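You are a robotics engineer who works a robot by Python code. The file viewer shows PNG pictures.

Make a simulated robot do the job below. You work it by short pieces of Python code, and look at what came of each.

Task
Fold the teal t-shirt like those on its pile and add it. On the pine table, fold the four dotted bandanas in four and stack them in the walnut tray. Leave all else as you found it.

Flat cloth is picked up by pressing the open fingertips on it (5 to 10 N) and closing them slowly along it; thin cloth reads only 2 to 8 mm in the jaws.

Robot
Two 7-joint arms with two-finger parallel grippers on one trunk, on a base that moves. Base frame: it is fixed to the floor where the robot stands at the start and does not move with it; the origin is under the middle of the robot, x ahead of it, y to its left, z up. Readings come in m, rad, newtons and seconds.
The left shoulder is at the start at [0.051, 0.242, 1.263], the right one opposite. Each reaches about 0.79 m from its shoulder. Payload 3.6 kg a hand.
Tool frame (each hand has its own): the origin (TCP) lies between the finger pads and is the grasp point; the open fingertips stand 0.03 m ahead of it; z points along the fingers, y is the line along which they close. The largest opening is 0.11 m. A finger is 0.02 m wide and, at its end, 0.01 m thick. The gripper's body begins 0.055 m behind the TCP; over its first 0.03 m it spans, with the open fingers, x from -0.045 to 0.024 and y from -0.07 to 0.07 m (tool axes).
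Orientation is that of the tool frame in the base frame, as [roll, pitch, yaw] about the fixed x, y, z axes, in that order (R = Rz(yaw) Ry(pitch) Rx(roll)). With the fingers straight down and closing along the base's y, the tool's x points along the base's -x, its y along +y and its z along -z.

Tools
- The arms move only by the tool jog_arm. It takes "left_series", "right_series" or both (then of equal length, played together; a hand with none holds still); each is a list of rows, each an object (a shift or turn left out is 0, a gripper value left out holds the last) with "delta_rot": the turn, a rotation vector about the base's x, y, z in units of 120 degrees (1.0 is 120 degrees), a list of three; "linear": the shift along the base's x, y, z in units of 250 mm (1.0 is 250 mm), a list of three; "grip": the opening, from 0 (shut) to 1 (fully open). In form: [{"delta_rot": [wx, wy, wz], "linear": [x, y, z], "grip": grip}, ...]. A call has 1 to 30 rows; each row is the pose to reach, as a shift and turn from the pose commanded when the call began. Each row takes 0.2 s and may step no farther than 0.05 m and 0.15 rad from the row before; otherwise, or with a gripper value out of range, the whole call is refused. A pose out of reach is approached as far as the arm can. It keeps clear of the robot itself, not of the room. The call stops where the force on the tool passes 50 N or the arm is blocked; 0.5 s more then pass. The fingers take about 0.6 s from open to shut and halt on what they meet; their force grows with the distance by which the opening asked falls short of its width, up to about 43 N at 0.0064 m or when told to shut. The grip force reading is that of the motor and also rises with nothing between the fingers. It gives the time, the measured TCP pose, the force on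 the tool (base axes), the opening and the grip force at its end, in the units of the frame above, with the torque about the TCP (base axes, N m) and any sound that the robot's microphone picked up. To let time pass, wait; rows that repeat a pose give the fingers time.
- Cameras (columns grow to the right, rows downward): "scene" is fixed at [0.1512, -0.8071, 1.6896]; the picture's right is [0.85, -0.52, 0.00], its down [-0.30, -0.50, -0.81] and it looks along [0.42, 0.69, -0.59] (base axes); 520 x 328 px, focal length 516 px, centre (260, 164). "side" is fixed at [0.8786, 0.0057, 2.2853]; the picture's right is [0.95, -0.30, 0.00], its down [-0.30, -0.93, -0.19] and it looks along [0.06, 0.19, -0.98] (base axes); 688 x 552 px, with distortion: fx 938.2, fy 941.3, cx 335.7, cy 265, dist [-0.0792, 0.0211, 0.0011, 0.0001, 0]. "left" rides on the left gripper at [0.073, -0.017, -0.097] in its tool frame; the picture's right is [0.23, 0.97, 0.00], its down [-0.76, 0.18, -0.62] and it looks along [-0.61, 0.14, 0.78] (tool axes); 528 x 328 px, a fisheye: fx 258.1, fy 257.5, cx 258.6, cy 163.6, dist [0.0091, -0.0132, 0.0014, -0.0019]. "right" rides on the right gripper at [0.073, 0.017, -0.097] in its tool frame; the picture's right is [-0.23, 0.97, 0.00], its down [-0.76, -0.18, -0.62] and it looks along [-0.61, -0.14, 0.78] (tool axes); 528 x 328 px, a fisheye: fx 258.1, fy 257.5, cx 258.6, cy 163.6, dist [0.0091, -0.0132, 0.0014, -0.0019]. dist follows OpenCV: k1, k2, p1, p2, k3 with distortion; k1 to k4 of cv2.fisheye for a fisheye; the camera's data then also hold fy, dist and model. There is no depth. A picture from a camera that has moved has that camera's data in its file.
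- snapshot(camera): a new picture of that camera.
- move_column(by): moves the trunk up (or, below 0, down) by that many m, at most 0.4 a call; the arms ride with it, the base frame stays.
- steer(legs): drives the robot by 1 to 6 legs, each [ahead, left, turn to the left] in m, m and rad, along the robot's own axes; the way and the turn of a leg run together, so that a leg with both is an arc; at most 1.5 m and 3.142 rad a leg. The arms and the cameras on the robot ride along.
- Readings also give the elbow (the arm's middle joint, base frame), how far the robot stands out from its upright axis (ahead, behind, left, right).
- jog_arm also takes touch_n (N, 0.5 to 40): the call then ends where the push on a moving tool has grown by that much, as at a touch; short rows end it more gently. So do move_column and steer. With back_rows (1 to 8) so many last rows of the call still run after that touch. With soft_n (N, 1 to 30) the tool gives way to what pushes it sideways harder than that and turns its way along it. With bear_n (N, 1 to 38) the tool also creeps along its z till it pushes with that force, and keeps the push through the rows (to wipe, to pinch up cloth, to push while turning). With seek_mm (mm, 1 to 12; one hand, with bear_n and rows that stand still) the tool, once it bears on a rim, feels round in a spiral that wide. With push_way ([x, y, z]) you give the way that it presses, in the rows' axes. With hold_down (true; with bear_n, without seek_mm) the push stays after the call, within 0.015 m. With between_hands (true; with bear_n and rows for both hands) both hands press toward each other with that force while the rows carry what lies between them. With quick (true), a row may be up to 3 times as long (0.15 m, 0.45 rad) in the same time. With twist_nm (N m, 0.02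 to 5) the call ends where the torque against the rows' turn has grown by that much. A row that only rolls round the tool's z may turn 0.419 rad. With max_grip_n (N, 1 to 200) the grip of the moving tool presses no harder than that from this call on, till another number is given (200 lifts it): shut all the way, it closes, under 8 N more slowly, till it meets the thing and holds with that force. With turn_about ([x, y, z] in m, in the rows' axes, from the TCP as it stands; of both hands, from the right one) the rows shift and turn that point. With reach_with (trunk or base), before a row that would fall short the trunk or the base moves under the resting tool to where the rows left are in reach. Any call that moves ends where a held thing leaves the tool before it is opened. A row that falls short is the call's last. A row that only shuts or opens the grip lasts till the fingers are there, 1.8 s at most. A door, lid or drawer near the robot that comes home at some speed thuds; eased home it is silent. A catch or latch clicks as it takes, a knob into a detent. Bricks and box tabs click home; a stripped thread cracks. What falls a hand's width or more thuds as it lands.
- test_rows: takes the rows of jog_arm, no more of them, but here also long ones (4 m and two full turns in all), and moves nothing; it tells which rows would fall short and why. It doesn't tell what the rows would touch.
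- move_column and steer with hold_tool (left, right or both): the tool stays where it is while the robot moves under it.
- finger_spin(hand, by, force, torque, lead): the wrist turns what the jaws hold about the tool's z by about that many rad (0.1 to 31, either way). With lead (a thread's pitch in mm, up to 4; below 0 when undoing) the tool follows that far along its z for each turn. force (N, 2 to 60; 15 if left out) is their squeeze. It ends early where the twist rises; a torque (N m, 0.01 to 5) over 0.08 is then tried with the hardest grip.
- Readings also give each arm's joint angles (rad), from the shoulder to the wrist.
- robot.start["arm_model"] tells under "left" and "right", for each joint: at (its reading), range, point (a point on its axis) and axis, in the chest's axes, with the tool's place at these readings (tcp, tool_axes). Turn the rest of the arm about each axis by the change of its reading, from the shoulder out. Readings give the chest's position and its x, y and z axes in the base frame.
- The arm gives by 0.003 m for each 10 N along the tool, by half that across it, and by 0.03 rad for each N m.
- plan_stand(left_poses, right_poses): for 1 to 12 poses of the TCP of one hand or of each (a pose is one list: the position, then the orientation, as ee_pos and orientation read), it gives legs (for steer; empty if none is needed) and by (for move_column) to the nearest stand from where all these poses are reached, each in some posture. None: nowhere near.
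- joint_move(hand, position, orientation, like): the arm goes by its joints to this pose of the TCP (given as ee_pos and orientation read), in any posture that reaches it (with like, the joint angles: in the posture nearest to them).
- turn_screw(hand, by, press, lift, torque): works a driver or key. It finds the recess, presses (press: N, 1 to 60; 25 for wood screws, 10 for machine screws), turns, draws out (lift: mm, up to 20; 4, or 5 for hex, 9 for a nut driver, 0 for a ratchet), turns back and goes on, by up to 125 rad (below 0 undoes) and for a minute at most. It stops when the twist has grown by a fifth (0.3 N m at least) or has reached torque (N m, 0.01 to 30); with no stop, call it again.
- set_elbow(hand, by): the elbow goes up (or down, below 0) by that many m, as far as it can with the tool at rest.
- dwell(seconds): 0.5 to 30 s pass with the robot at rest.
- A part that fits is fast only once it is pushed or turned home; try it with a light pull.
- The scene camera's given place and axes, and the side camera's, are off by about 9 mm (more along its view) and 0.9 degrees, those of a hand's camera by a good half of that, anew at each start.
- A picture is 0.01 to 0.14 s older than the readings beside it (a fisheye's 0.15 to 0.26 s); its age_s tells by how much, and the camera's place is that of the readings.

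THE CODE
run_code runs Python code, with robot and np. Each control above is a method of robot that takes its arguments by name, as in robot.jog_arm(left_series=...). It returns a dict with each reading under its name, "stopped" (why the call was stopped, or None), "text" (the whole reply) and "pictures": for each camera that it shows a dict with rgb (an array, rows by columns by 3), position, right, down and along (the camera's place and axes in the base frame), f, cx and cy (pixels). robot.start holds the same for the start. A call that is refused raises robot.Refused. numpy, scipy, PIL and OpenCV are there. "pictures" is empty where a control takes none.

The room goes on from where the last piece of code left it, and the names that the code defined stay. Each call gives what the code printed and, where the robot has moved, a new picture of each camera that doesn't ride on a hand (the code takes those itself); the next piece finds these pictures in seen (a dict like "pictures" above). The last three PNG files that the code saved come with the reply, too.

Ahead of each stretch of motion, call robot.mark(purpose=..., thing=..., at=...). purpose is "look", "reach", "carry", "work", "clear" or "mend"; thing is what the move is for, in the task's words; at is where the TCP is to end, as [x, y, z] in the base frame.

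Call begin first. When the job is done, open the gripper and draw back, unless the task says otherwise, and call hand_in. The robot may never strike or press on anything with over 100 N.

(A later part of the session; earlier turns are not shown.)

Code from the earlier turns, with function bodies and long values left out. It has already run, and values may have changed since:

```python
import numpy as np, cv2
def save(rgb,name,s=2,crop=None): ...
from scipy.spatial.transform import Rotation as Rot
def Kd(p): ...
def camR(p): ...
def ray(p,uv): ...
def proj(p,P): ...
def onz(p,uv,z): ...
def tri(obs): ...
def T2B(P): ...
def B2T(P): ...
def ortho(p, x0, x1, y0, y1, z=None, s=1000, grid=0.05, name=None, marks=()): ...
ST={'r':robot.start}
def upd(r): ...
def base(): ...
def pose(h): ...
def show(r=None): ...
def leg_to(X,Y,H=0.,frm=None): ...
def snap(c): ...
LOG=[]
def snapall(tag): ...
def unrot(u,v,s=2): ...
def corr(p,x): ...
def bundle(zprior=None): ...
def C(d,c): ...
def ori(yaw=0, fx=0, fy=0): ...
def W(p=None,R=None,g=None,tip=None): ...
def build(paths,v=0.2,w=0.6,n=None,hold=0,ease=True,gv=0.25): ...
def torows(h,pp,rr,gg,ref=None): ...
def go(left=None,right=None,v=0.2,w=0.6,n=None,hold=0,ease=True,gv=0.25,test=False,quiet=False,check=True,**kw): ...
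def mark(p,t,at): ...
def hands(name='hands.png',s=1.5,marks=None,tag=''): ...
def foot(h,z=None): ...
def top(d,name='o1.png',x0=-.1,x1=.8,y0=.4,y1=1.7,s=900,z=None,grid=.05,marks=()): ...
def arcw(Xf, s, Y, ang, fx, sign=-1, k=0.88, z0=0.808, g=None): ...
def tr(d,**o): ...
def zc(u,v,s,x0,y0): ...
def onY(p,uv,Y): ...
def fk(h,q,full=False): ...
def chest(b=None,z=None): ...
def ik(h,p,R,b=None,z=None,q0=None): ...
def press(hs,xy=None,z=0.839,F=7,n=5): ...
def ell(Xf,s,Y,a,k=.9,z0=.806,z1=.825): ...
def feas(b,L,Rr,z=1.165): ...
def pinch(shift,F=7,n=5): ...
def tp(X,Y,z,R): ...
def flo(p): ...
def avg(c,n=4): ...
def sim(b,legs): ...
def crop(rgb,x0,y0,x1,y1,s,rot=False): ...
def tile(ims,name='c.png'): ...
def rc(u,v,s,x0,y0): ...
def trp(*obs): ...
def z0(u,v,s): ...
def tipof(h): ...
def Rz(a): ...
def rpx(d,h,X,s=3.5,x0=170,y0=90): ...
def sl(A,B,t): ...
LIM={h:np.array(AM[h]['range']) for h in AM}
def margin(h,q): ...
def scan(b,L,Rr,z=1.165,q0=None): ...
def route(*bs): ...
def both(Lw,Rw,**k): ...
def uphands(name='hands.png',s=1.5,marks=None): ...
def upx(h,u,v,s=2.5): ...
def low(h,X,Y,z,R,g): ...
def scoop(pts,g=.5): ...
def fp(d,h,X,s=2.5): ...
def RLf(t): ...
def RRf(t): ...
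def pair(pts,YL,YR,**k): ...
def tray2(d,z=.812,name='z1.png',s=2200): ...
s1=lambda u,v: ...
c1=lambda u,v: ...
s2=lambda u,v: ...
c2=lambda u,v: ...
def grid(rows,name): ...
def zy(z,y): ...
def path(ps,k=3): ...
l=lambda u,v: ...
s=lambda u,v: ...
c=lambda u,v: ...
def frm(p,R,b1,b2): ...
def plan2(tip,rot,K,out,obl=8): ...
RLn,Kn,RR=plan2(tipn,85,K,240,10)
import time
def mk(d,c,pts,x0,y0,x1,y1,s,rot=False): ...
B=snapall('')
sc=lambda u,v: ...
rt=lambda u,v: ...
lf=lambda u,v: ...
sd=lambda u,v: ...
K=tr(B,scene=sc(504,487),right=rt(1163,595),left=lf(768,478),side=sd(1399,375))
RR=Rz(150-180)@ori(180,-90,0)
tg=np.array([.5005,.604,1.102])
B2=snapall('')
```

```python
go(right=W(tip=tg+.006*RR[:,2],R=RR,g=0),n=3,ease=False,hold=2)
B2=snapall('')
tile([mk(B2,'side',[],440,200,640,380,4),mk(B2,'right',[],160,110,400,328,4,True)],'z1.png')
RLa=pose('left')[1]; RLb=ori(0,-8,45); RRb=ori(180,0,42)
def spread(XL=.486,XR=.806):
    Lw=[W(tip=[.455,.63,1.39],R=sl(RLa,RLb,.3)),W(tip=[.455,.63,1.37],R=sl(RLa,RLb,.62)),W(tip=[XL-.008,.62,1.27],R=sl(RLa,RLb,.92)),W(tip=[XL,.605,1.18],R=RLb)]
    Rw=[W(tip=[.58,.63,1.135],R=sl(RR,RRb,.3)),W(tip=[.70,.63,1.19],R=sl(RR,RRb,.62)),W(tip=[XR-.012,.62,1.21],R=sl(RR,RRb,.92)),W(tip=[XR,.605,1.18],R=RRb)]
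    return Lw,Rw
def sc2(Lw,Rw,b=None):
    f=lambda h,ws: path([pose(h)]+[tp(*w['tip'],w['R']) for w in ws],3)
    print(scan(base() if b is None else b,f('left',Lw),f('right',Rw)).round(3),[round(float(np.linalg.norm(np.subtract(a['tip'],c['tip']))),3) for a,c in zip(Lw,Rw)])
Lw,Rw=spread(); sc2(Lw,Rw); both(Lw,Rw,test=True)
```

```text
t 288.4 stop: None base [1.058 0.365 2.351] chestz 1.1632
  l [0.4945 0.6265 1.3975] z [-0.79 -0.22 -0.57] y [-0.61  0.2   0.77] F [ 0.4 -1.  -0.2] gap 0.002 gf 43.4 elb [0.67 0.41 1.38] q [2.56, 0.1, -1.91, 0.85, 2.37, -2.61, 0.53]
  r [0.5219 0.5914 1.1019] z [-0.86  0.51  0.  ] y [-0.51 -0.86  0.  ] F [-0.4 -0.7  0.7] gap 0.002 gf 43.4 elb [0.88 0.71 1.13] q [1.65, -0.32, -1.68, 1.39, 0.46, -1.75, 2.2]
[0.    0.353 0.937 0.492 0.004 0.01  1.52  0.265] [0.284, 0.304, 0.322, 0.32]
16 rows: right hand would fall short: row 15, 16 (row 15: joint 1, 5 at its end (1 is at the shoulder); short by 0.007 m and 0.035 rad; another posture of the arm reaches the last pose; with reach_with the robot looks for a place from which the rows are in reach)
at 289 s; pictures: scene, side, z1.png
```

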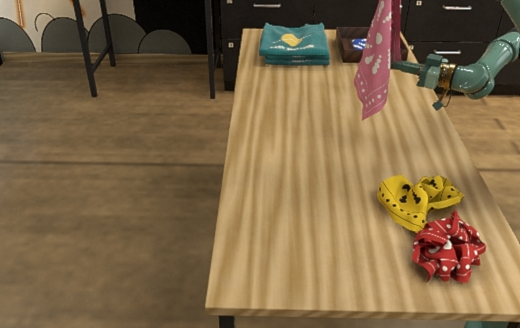

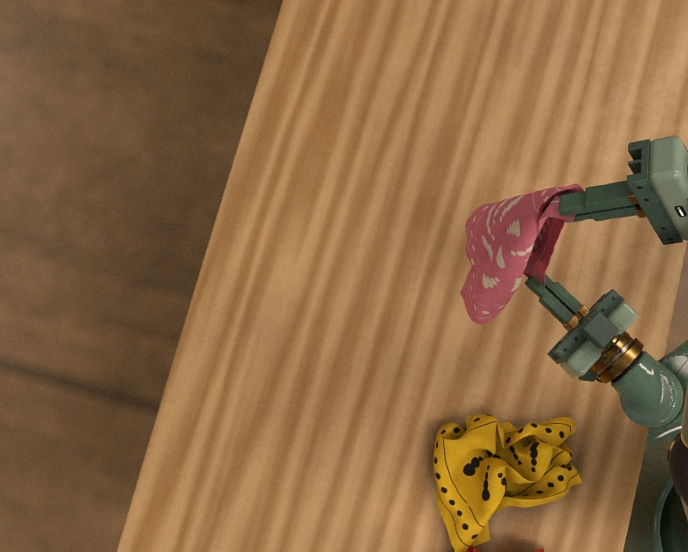

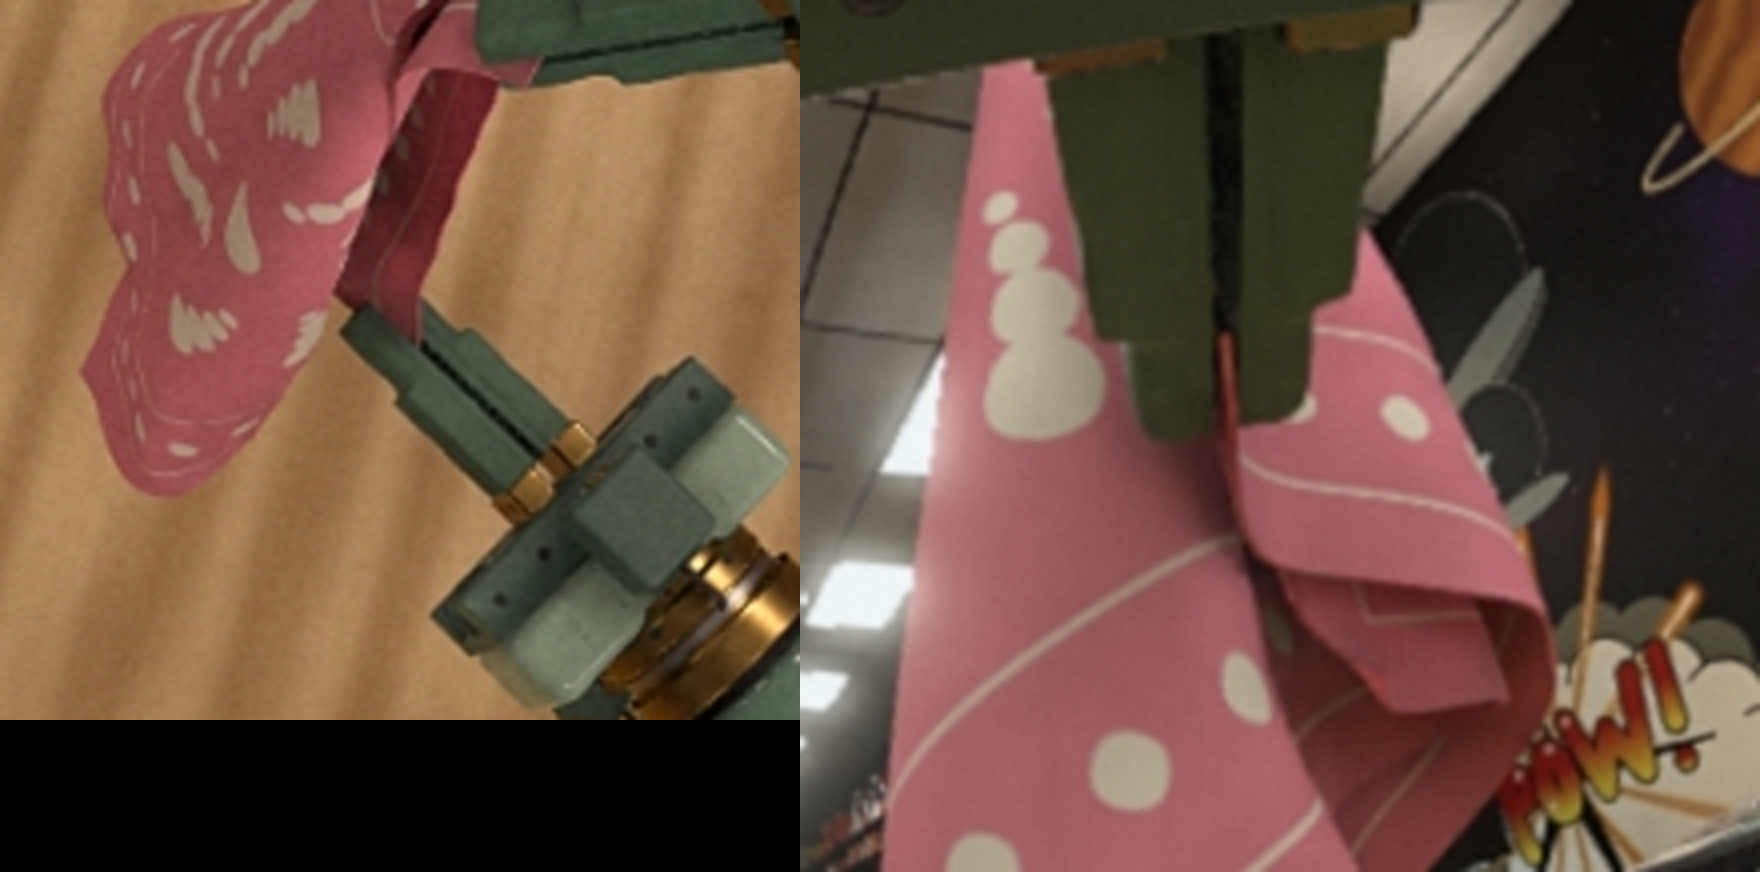

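```python
print(LIM['right'].T.round(2)); print(LIM['left'].T.round(2))
for i in(33,34,35,36,37,38): print(i,np.round(LOG[i]['r']['right_joint angles'],2),np.round(LOG[i]['r']['left_joint angles'],2),B2T(LOG[i]['r']['right_elbow']).round(2))
def qs(h,ws,b=None):
    q=np.array(ST['r'][h+'_joint angles']); ps=path([pose(h)]+[tp(*w['tip'],w['R']) for w in ws],3)
    for i,(p,R) in enumerate(ps):
        q,e,er=ik(h,p,R,base() if b is None else b,1.165,q0=q)
        if i%3==2: print(h,q.round(2),round(e,3),round(margin(h,q),2))
qs('right',Rw)
```

```text
[[-1.15 -0.4  -2.57  0.03 -2.86 -2.86 -3.  ]
 [ 2.97  2.57  2.57  2.51  2.86  2.86  3.  ]]
[[-1.15 -0.4  -2.57  0.03 -2.86 -2.86 -3.  ]
 [ 2.97  2.57  2.57  2.51  2.86  2.86  3.  ]]
33 [ 1.16  0.15 -0.62  2.02  1.5  -1.1   0.29] [ 2.25  0.23 -0.29  0.71  2.55 -2.43 -1.04] [0.65 0.09 1.01]
34 [ 2.25  0.65 -1.05  1.96  2.34 -2.22  0.53] [ 2.29  0.66 -1.08  1.99  2.38 -2.26  0.62] [0.79 0.03 1.3 ]
35 [ 2.24  0.66 -1.04  1.96  2.34 -2.22  0.52] [ 2.29  0.66 -1.08  1.98  2.38 -2.26  0.62] [1.13 0.88 1.3 ]
36 [ 2.76 -0.24 -1.69  1.77  2.82 -2.18  1.76] [ 1.27  0.83 -0.4   2.    2.13 -2.03 -0.76] [0.99 0.64 1.41]
37 [ 1.91  0.48 -2.08  1.83  1.59 -1.75  1.24] [ 1.26 -0.12 -0.87  0.81  0.67 -1.22 -1.27] [1.05 0.89 1.2 ]
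38 [ 1.91 -0.18 -2.18  1.85  1.98 -1.88  1.94] [ 1.11  0.25 -0.53  0.92  1.75 -1.83 -2.22] [0.9  0.75 1.19]
right [ 1.73 -0.18 -1.4   1.7   1.14 -2.21  1.94] 0.0 0.22
right [ 2.26 -0.07 -1.42  1.79  2.24 -2.45  2.09] 0.0 0.33
right [ 2.65 -0.06 -1.58  1.74  2.85 -2.41  1.83] 0.0 0.01
right [ 2.85 -0.16 -1.79  1.75  2.85 -2.07  1.51] 0.002 0.01
at 289 s; pictures: none, as the robot has not moved
```

```python
for fx,fy,Y in[(0,42,.62),(0,30,.61),(0,55,.61),(10,42,.61),(-10,42,.61),(10,30,.61),(15,45,.61)]:
    RRb=ori(180,fx,fy); Lw,Rw=spread(); Rw[-1]['tip'][1]=Y; Rw[-1]['tip'][2]=1.165; Rw[-2]['tip'][1]=.64;Rw[-2]['tip'][2]=1.20
    print(fx,fy,Y,end=' '); sc2(Lw,Rw); print('   ',go(right=Rw,test=True)[:0])
```

```text
0 42 0.62 [0.    0.353 0.937 0.492 0.    0.01  1.52  0.274] [0.284, 0.304, 0.324, 0.321]
15 rows: every row is in reach
    
0 30 0.61 [0.    0.353 0.937 0.492 0.    0.01  1.533 0.286] [0.284, 0.304, 0.324, 0.32]
15 rows: every row is in reach
    
0 55 0.61 [0.    0.353 0.937 0.492 0.    0.01  1.506 0.26 ] [0.284, 0.304, 0.324, 0.32]
15 rows: every row is in reach
    
10 42 0.61 [0.    0.353 0.937 0.492 0.023 0.01  1.514 0.302] [0.284, 0.304, 0.324, 0.32]
16 rows: right hand would fall short: row 14, 15, 16 (row 14: joint 5 at its end (1 is at the shoulder); short by 0.004 m and 0.035 rad; another posture of the arm reaches the last pose; with reach_with the robot looks for a place from which the rows are in reach)
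    
-10 42 0.61 [0.    0.353 0.937 0.492 0.    0.089 1.526 0.238] [0.284, 0.304, 0.324, 0.32]
14 rows: every row is in reach
    
10 30 0.61 [0.    0.353 0.937 0.492 0.025 0.01  1.527 0.311] [0.284, 0.304, 0.324, 0.32]
16 rows: right hand would fall short: row 14, 15, 16 (row 14: joint 5 at its end (1 is at the shoulder); short by 0.008 m and 0.07 rad; another posture of the arm reaches the last pose; with reach_with the robot looks for a place from which the rows are in reach)
    
15 45 0.61 [0.    0.353 0.937 0.492 0.034 0.01  1.508 0.311] [0.284, 0.304, 0.324, 0.32]
17 rows: right hand would fall short: row 15, 16, 17 (row 15: joint 5 at its end (1 is at the shoulder); short by 0.013 m and 0.122 rad; another posture of the arm reaches the last pose; with reach_with the robot looks for a place from which the rows are in reach)
at 289 s; pictures: scene, side
```

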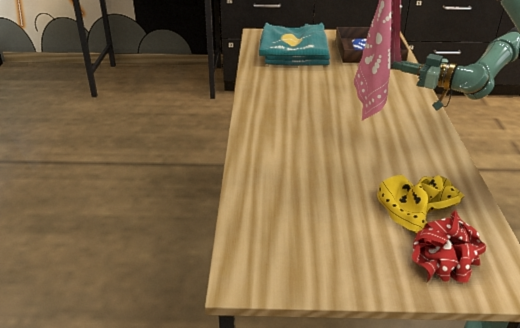

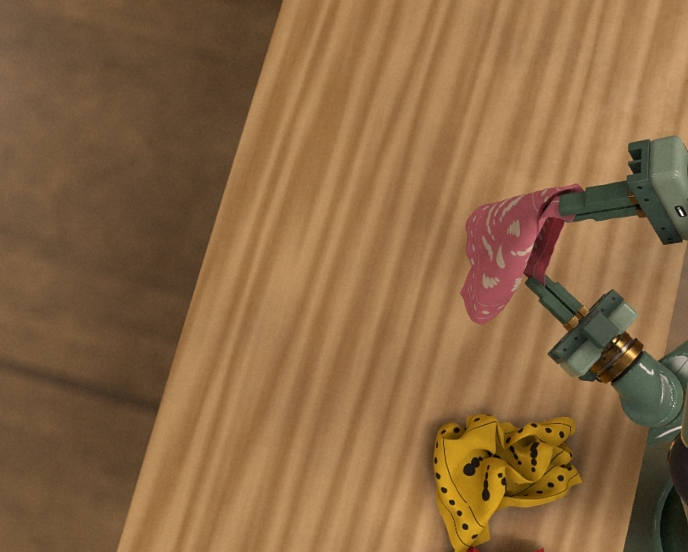

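```python
RLb=ori(0,-4,42); RRb=ori(180,-4,35)
def spread(XL=.488,XR=.806):
    Lw=[W(tip=[.455,.63,1.39],R=sl(RLa,RLb,.3)),W(tip=[.455,.64,1.37],R=sl(RLa,RLb,.62)),W(tip=[XL-.004,.635,1.26],R=sl(RLa,RLb,.92)),W(tip=[XL,.615,1.165],R=RLb)]
    Rw=[W(tip=[.58,.63,1.135],R=sl(RR,RRb,.3)),W(tip=[.70,.64,1.19],R=sl(RR,RRb,.62)),W(tip=[XR-.014,.635,1.20],R=sl(RR,RRb,.92)),W(tip=[XR,.615,1.165],R=RRb)]
    return Lw,Rw
Lw,Rw=spread(); sc2(Lw,Rw)
mark('work','pink dotted bandana',[.806,.6,1.19])
both(Lw,Rw,v=.18,w=.55)
P=hands()
```

```text
[0.    0.352 0.926 0.496 0.    0.017 1.53  0.268] [0.284, 0.304, 0.314, 0.318]
t 292.9 stop: None base [1.058 0.365 2.351] chestz 1.1629
  l [0.4904 0.5954 1.1872] z [-0.07  0.67 -0.74] y [0.02 0.74 0.67] F [ 0.2 -1.5  0.1] gap 0.002 gf 43.1 elb [0.52 0.22 1.17] q [1.73, 0.96, -1.0, 1.77, 2.09, -1.67, -1.02]
  r [0.8075 0.598  1.1895] z [-0.06  0.57 -0.82] y [-0.02 -0.82 -0.57] F [-0.2 -1.1  0.3] gap 0.002 gf 43.0 elb [1.   0.72 1.39] q [2.57, -0.03, -1.58, 1.84, 2.82, -2.29, 1.81]
at 294 s; pictures: scene, side, hands.png
```

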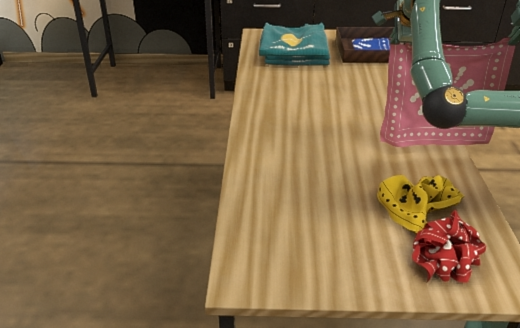

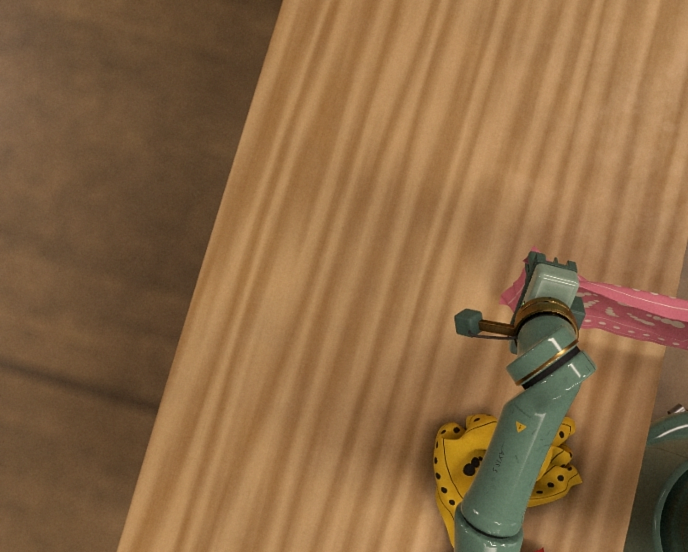

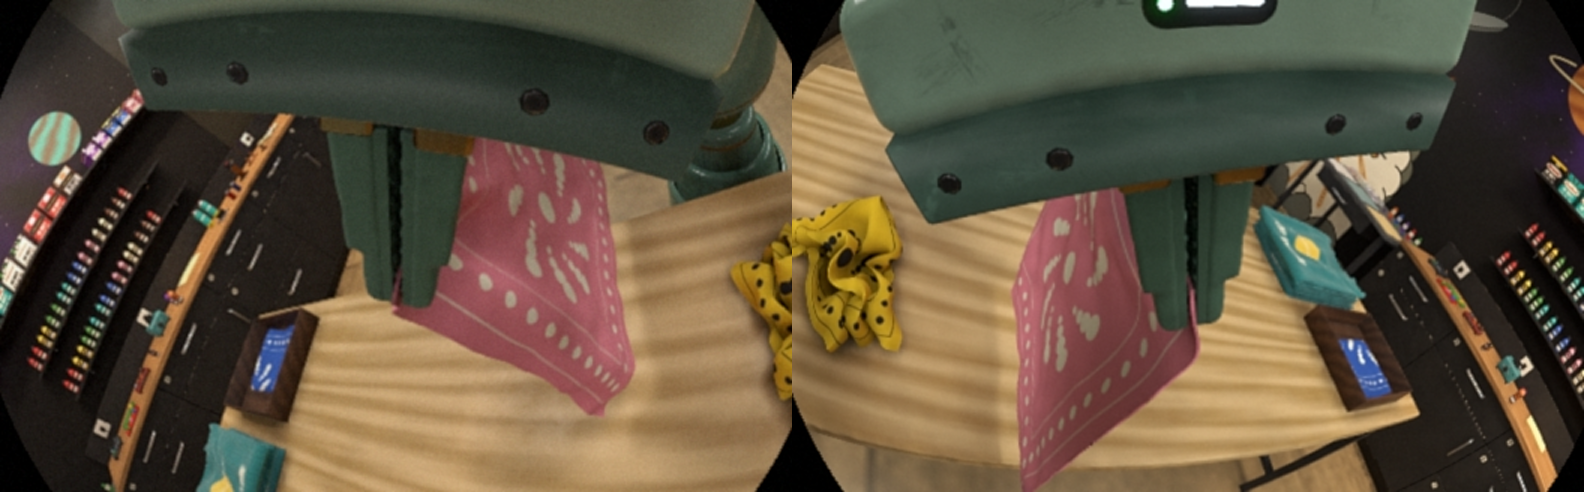

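```python
def lay(pts,XL,XR,**k):
    Lw=[W(tip=[XL,Y,z],R=ori(0,fxl,fy),g=(q[0] if q else None)) for Y,z,fy,fxl,*q in pts]
    Rw=[W(tip=[XR,Y,z],R=ori(180,-2,fy),g=(q[0] if q else None)) for Y,z,fy,fxl,*q in pts]
    return both(Lw,Rw,**k)
LAY=[(.635,1.11,40,-6),(.71,1.012,42,-12),(.81,.94,40,-19),(.89,.902,37,-24)]
mark('work','pink dotted bandana',[.807,.87,.926])
lay(LAY,.486,.807,v=.16)
P=hands(); top(P,'z1.png',.4,.86,.5,1.05,s=1800)
```

```text
t 297.6 stop: None base [1.058 0.365 2.351] chestz 1.1621
  l [0.4978 0.8715 0.9229] z [-0.38  0.59 -0.72] y [0.13 0.8  0.59] F [ 0.5 -1.1 -0.1] gap 0.002 gf 42.7 elb [0.63 0.48 1.08] q [1.44, 0.05, -1.26, 0.78, 1.01, -1.04, -1.24]
  r [0.8077 0.8729 0.9261] z [-0.03  0.6  -0.8 ] y [-0.  -0.8 -0.6] F [-0.6 -1.2  0.4] gap 0.002 gf 43.0 elb [1.07 0.89 1.14] q [1.7, 0.53, -1.78, 1.88, 1.63, -2.1, 1.31]
at 298 s; pictures: scene, side, hands.png, z1.png
```

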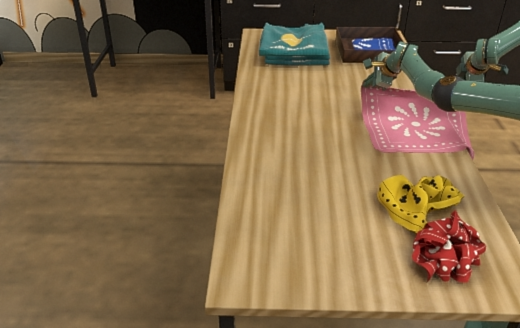

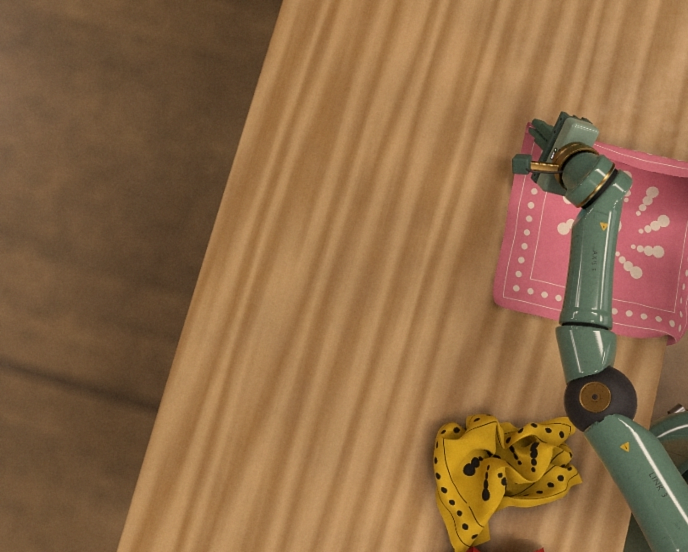

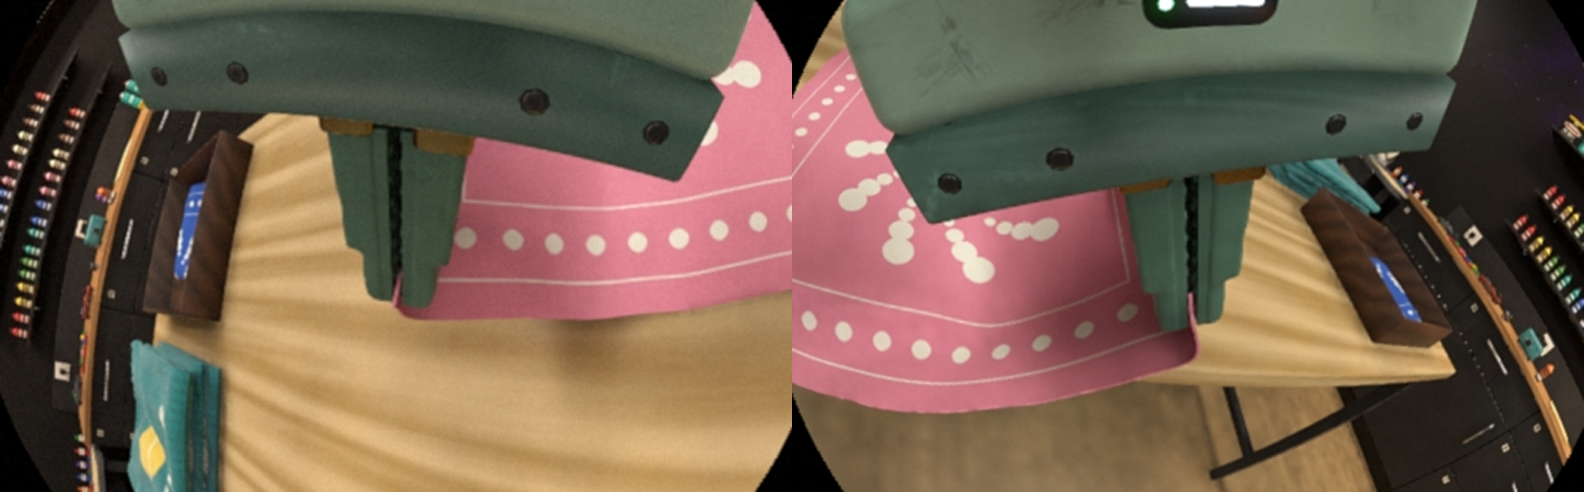

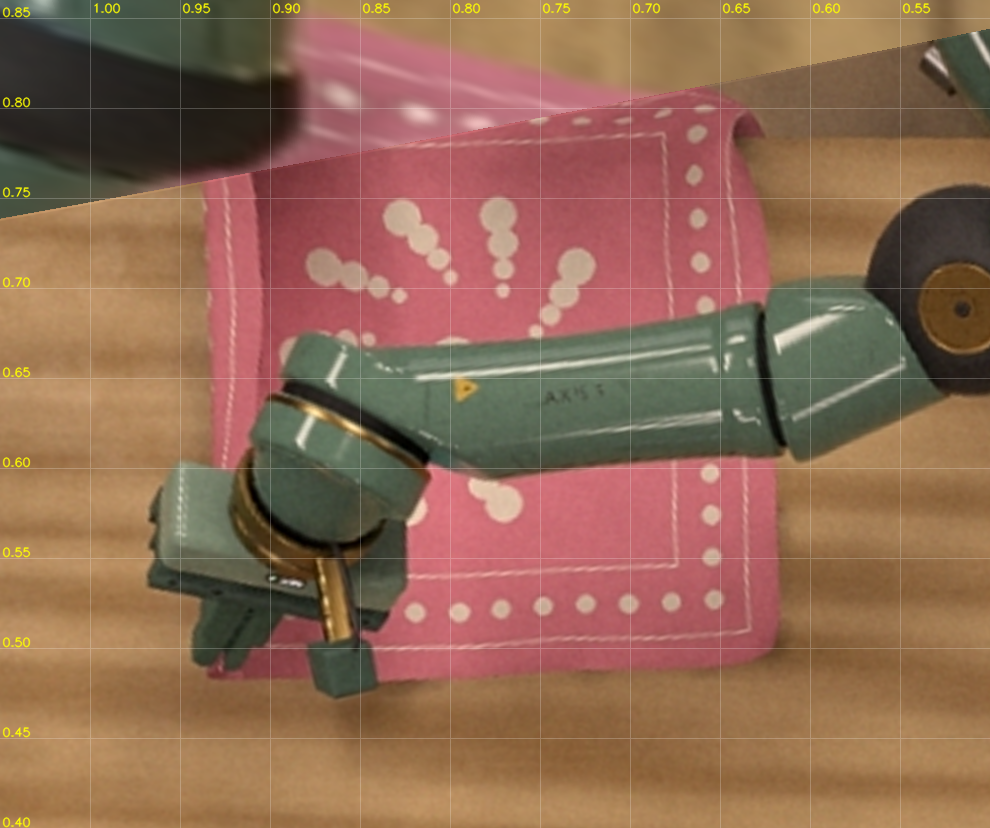

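```python
B={c:avg(c,5) for c in('side','scene','left','right')}
tile([crop(B['scene']['rgb'],355,80,490,170,8),crop(B['side']['rgb'],610,280,688,360,9)],'z1.png')
tile([crop(B['side']['rgb'],485,265,555,325,10),crop(B['right']['rgb'],0,0,330,328,3,True)],'z2.png')
```

```text
at 298 s; pictures: z1.png, z2.png
```

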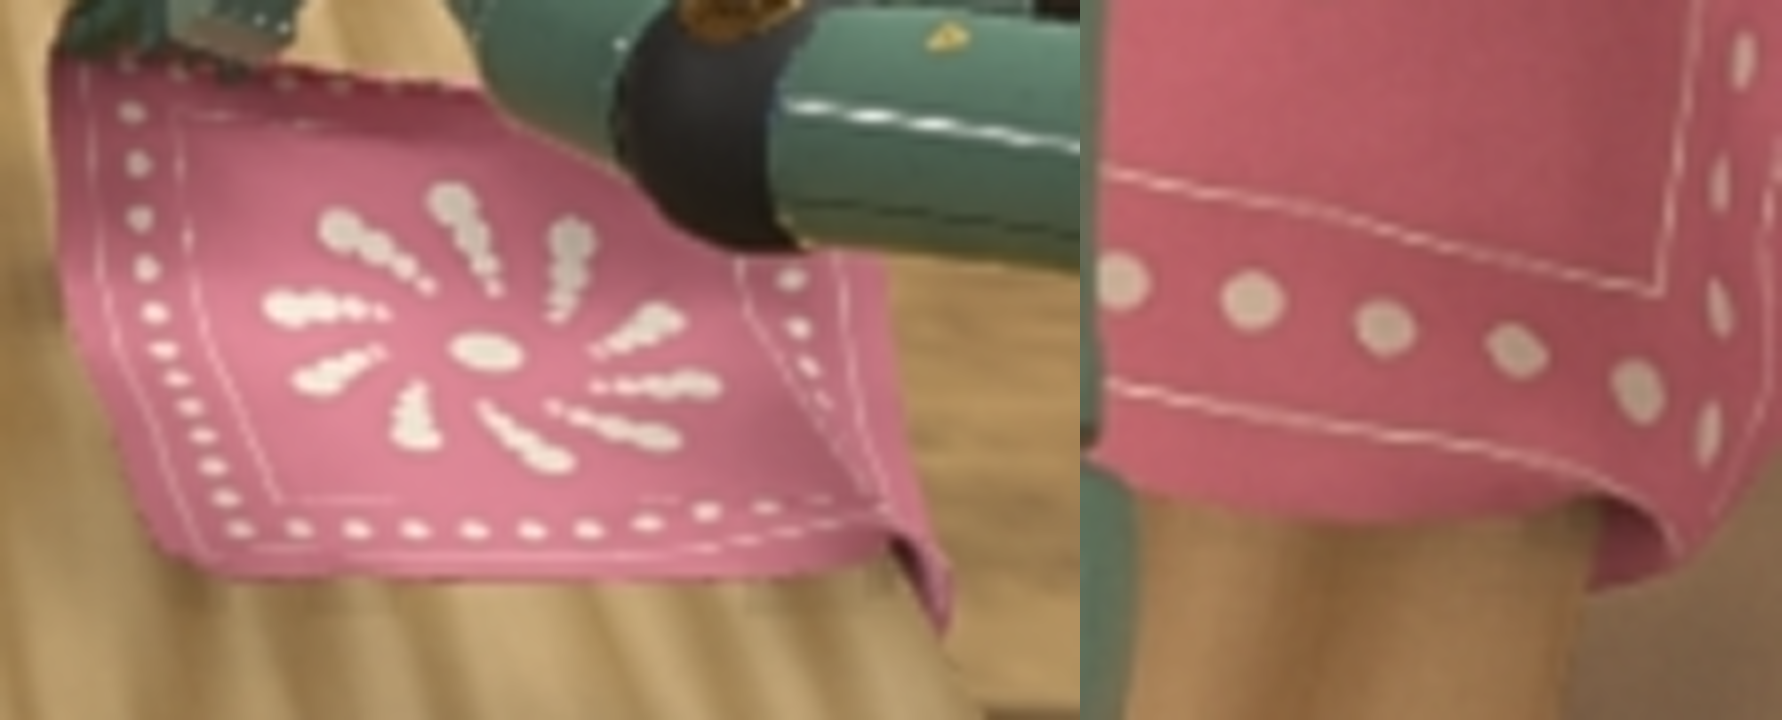

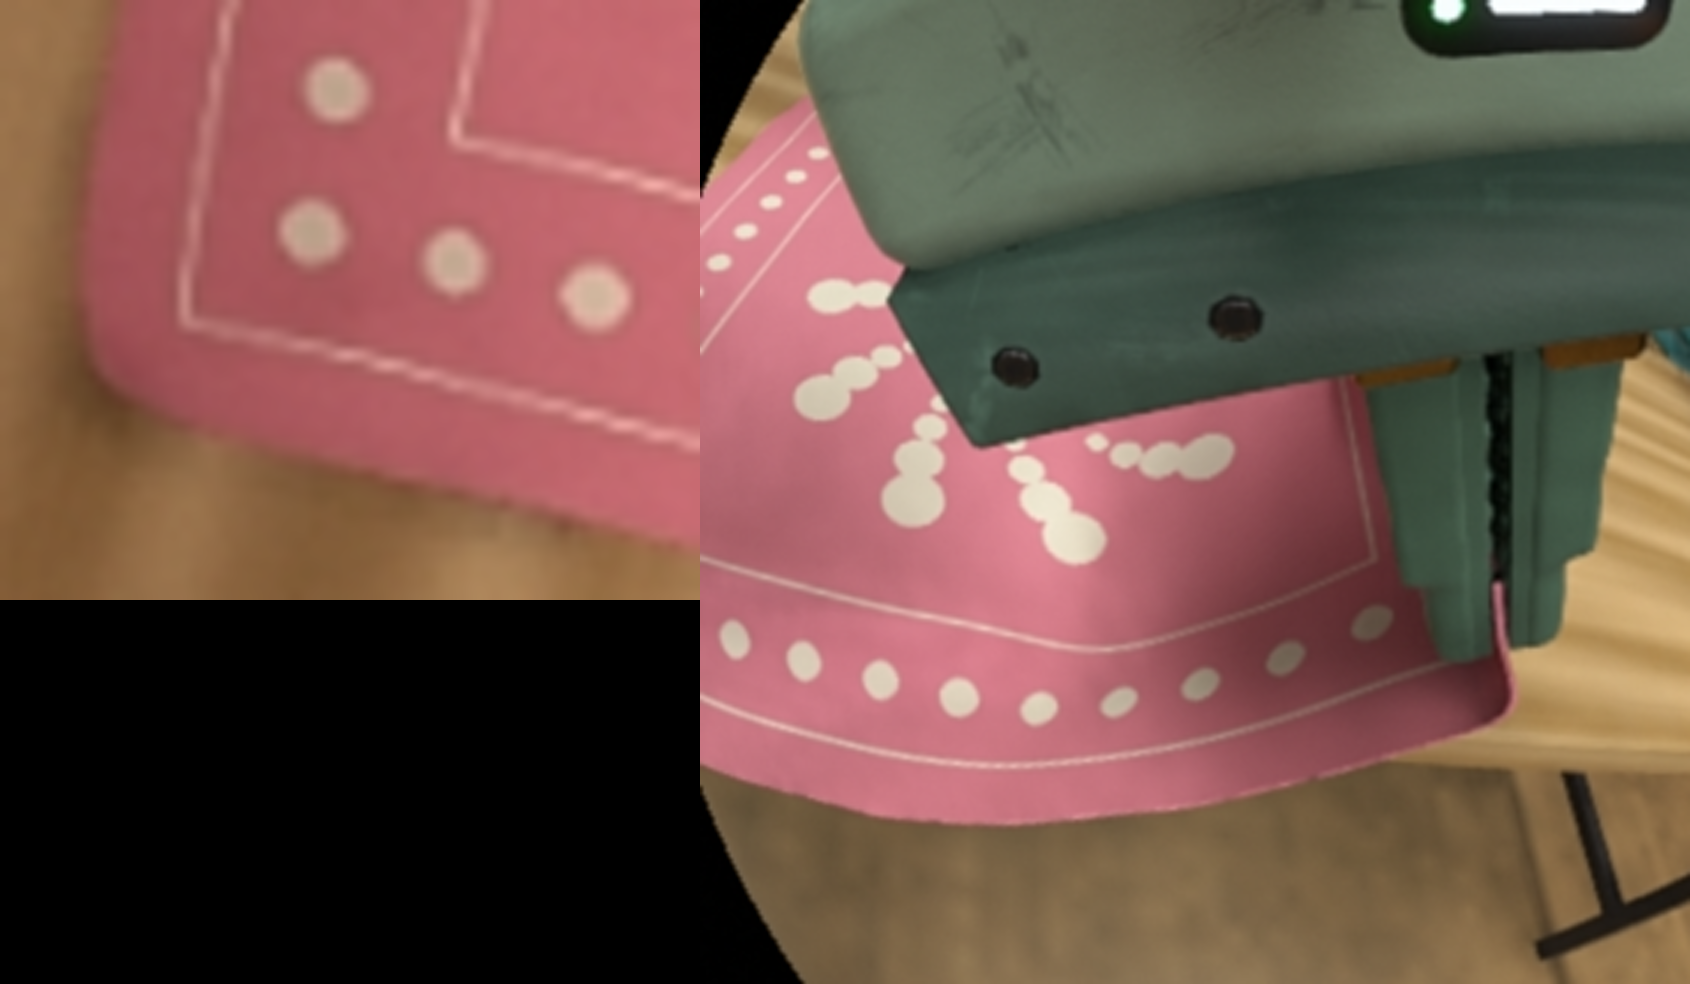

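```python
def fold1(cL,cR,**k):
    # cL,cR: final tip XY
    a,b=tipof('left'),tipof('right'); Lw=[];Rw=[]
    for f,z,fy,fxl in[(.36,.94,38,-16),(.70,.905,40,-7),(.92,.853,42,-2),(1,.823,42,0)]:
        fx_=min(1,f*1.3)
        Lw.append(W(tip=[a[0]+(cL[0]-a[0])*fx_,a[1]+(cL[1]-a[1])*f,z],R=Rz(2*f)@ori(0,fxl,fy)))
        Rw.append(W(tip=[b[0]+(cR[0]-b[0])*fx_,b[1]+(cR[1]-b[1])*f,z],R=Rz(2*f)@ori(180,-2,fy)))
    return both(Lw,Rw,**k)
mark('work','pink dotted bandana',[.828,.635,.845])
fold1((.502,.637),(.828,.655),v=.13)
P=hands(); top(P,'z1.png',.4,.86,.5,1.05,s=1800)
```

```text
t 301.0 stop: None base [1.058 0.365 2.351] chestz 1.1626
  l [0.5019 0.6166 0.8454] z [-0.02  0.67 -0.74] y [-0.03  0.74  0.67] F [ 1.8 -0.9  0.2] gap 0.002 gf 42.8 elb [0.55 0.2  1.02] q [0.99, 0.92, -1.1, 1.73, 1.37, -0.87, -1.37]
  r [0.8299 0.6341 0.845 ] z [-0.06  0.67 -0.74] y [ 0.01 -0.74 -0.67] F [-2.5 -1.1  0.5] gap 0.002 gf 43.2 elb [0.9  0.75 1.13] q [1.71, -0.19, -2.15, 1.96, 1.94, -2.22, 2.23]
at 301 s; pictures: scene, side, hands.png, z1.png
```

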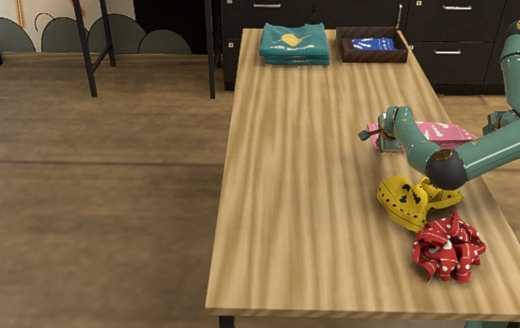

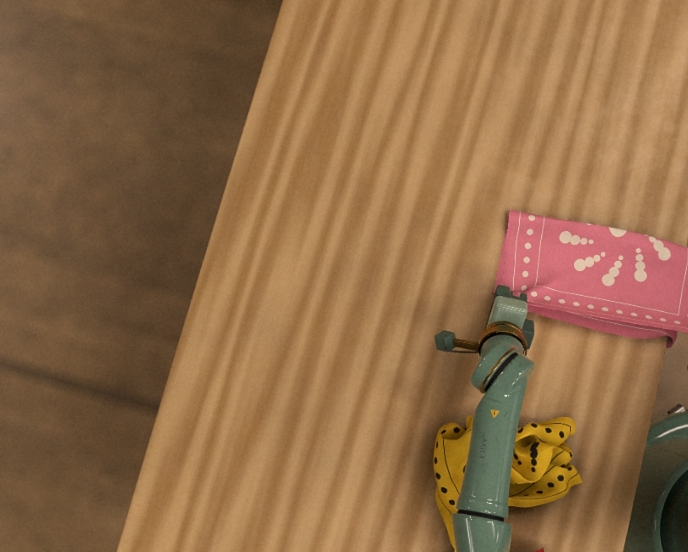

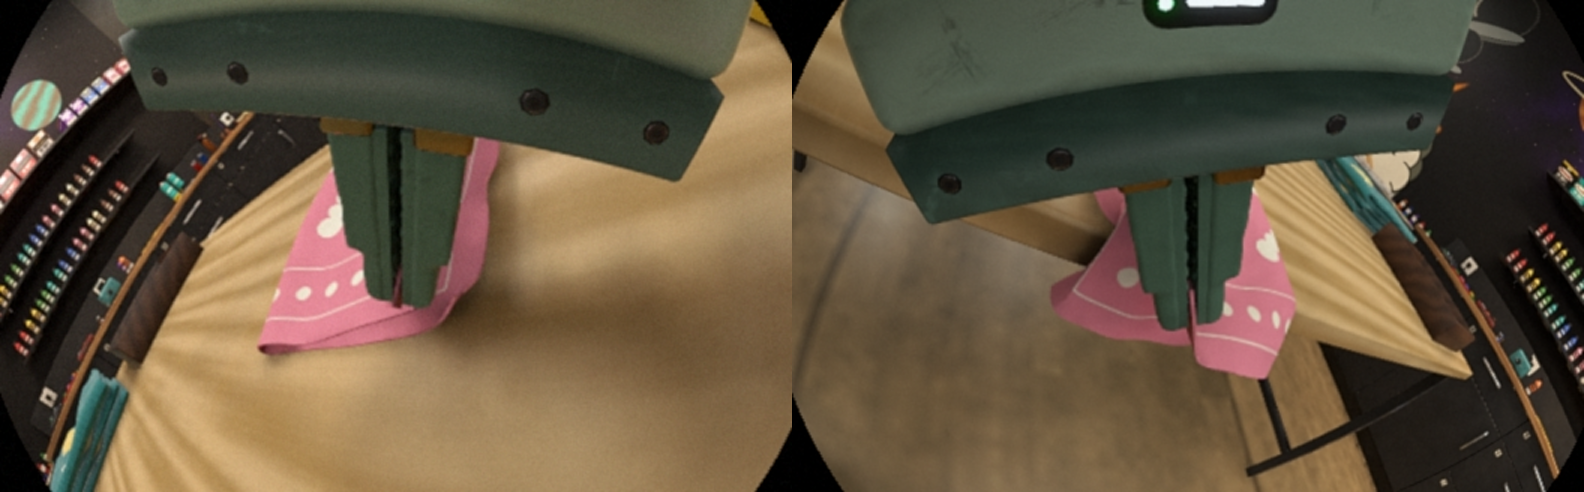

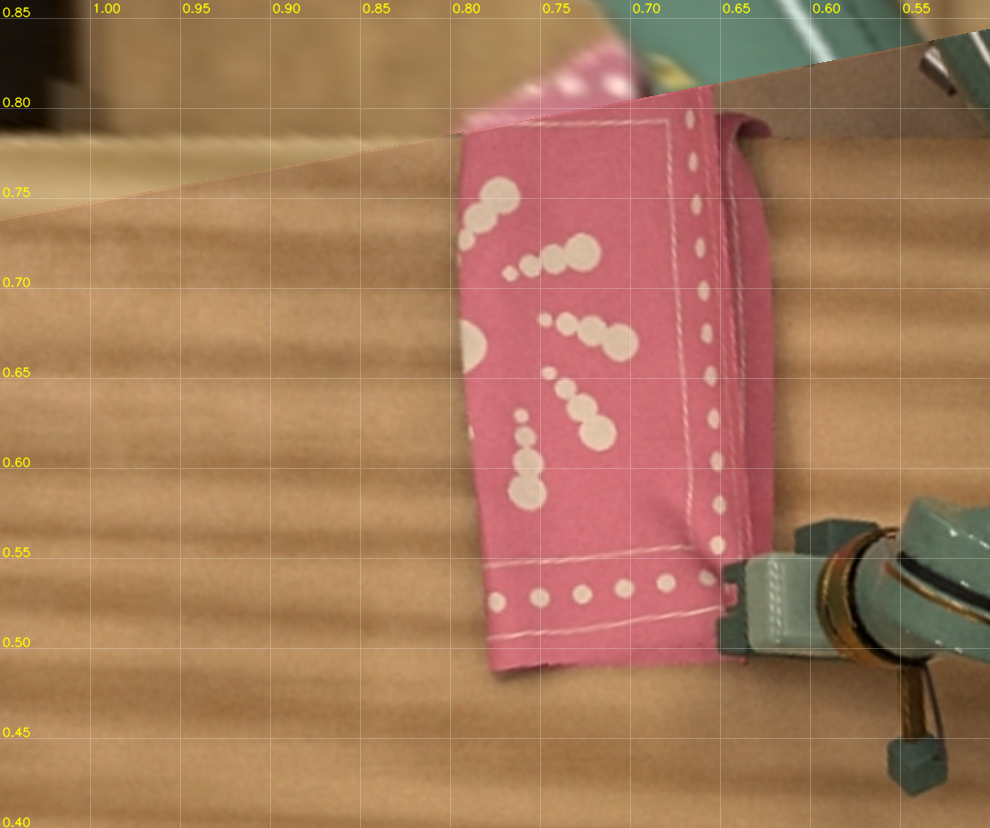

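```python
def release1(dx=.002):
    ws={}
    for h,s in(('left',1),('right',-1)):
        t=tipof(h); R=pose(h)[1]; z=R[:,2]
        ws[h]=[W(tip=t+[s*dx,0,-.002],R=R,g=0),W(tip=t+[s*dx,-.003,0],R=R,g=.12),W(tip=t+[s*dx,-.006,0]-.032*z,R=R,g=.13),W(tip=t+[s*dx,-.04,.075],R=R,g=.3),W(tip=t+[s*dx,-.02,.13],R=R,g=.45)]
    return go(**ws,v=.09,gv=.08)
mark('clear','pink dotted bandana',[.828,.61,.975])
release1()
P=hands(); top(P,'z1.png',.4,.86,.5,1.05,s=1800)
```

```text
Traceback (most recent call last):
  File "code128", line 8, in <module>
    release1()
    ~~~~~~~~^^
  File "code128", line 6, in release1
    return go(**ws,v=.09,gv=.08)
  File "code11", line 56, in go
    if 'short' in tx and 'no row' not in tx.lower(): raise RuntimeError('%d rows: '%N+tx)
                                                     ^^^^^^^^^^^^^^^^^^^^^^^^^^^^^^^^^^^^
RuntimeError: 11 rows: right hand would fall short: row 4, 5, 6, 7, 8, 9, 10, 11 (row 4: the arm would meet the robot's body; short by 0.019 m and 0.0 rad; the last pose is in reach with the trunk moved by 0.05 m; with reach_with the robot looks for a place from which the rows are in reach)
at 301 s; pictures: scene, side
```

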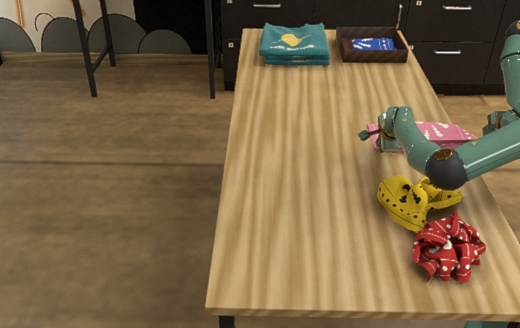

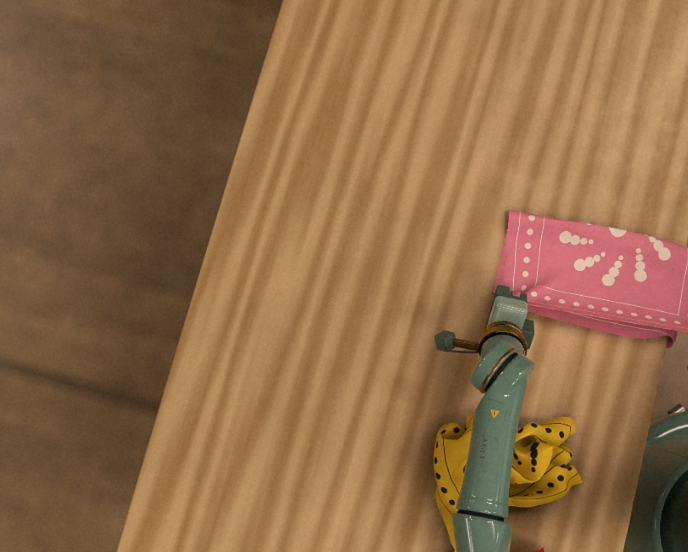

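```python
def release1(dx=.002,**k):
    ws={}
    for h,s in(('left',1),('right',-1)):
        t=tipof(h); R=pose(h)[1]; z=R[:,2]
        rx=lambda a: Rot.from_rotvec([-np.radians(a),0,0]).as_matrix()@R
        if h=='left': ws[h]=[W(tip=t+[s*dx,0,-.002],R=R,g=0),W(tip=t+[s*dx,-.003,0],R=R,g=.12),W(tip=t+[s*dx,-.027,.024],R=R,g=.13),W(tip=t+[s*dx,-.04,.075],R=R,g=.3),W(tip=t+[s*dx,-.02,.13],R=R,g=.45)]
        else: ws[h]=[W(tip=t+[s*dx,0,-.002],R=R,g=0),W(tip=t+[s*dx,-.003,0],R=rx(1),g=.12),W(tip=t+[s*dx,-.028,.022],R=rx(10),g=.13),W(tip=t+[s*dx-.005,-.03,.07],R=rx(14),g=.3),W(tip=t+[s*dx-.01,0,.12],R=rx(12),g=.45)]
    return go(**ws,v=.09,gv=.08,w=.35,**k)
release1()
P=hands(); top(P,'z1.png',.4,.86,.5,1.05,s=1800)
```

```text
t 304.6 stop: None base [1.058 0.365 2.351] chestz 1.1626
  l [0.5042 0.5977 0.9759] z [-0.03  0.67 -0.74] y [-0.03  0.74  0.67] F [ 0.  -0.9  0.4] gap 0.0479 gf 0.2 elb [0.53 0.18 1.08] q [1.22, 1.06, -1.05, 1.94, 1.61, -1.14, -1.18]
  r [0.8177 0.6395 0.969 ] z [-0.06  0.5  -0.87] y [ 0.01 -0.87 -0.5 ] F [-0.6 -1.   0.8] gap 0.0502 gf 0.0 elb [0.94 0.8  1.21] q [1.93, 0.03, -1.79, 2.11, 2.2, -2.2, 2.02]
at 305 s; pictures: scene, side, hands.png, z1.png
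```

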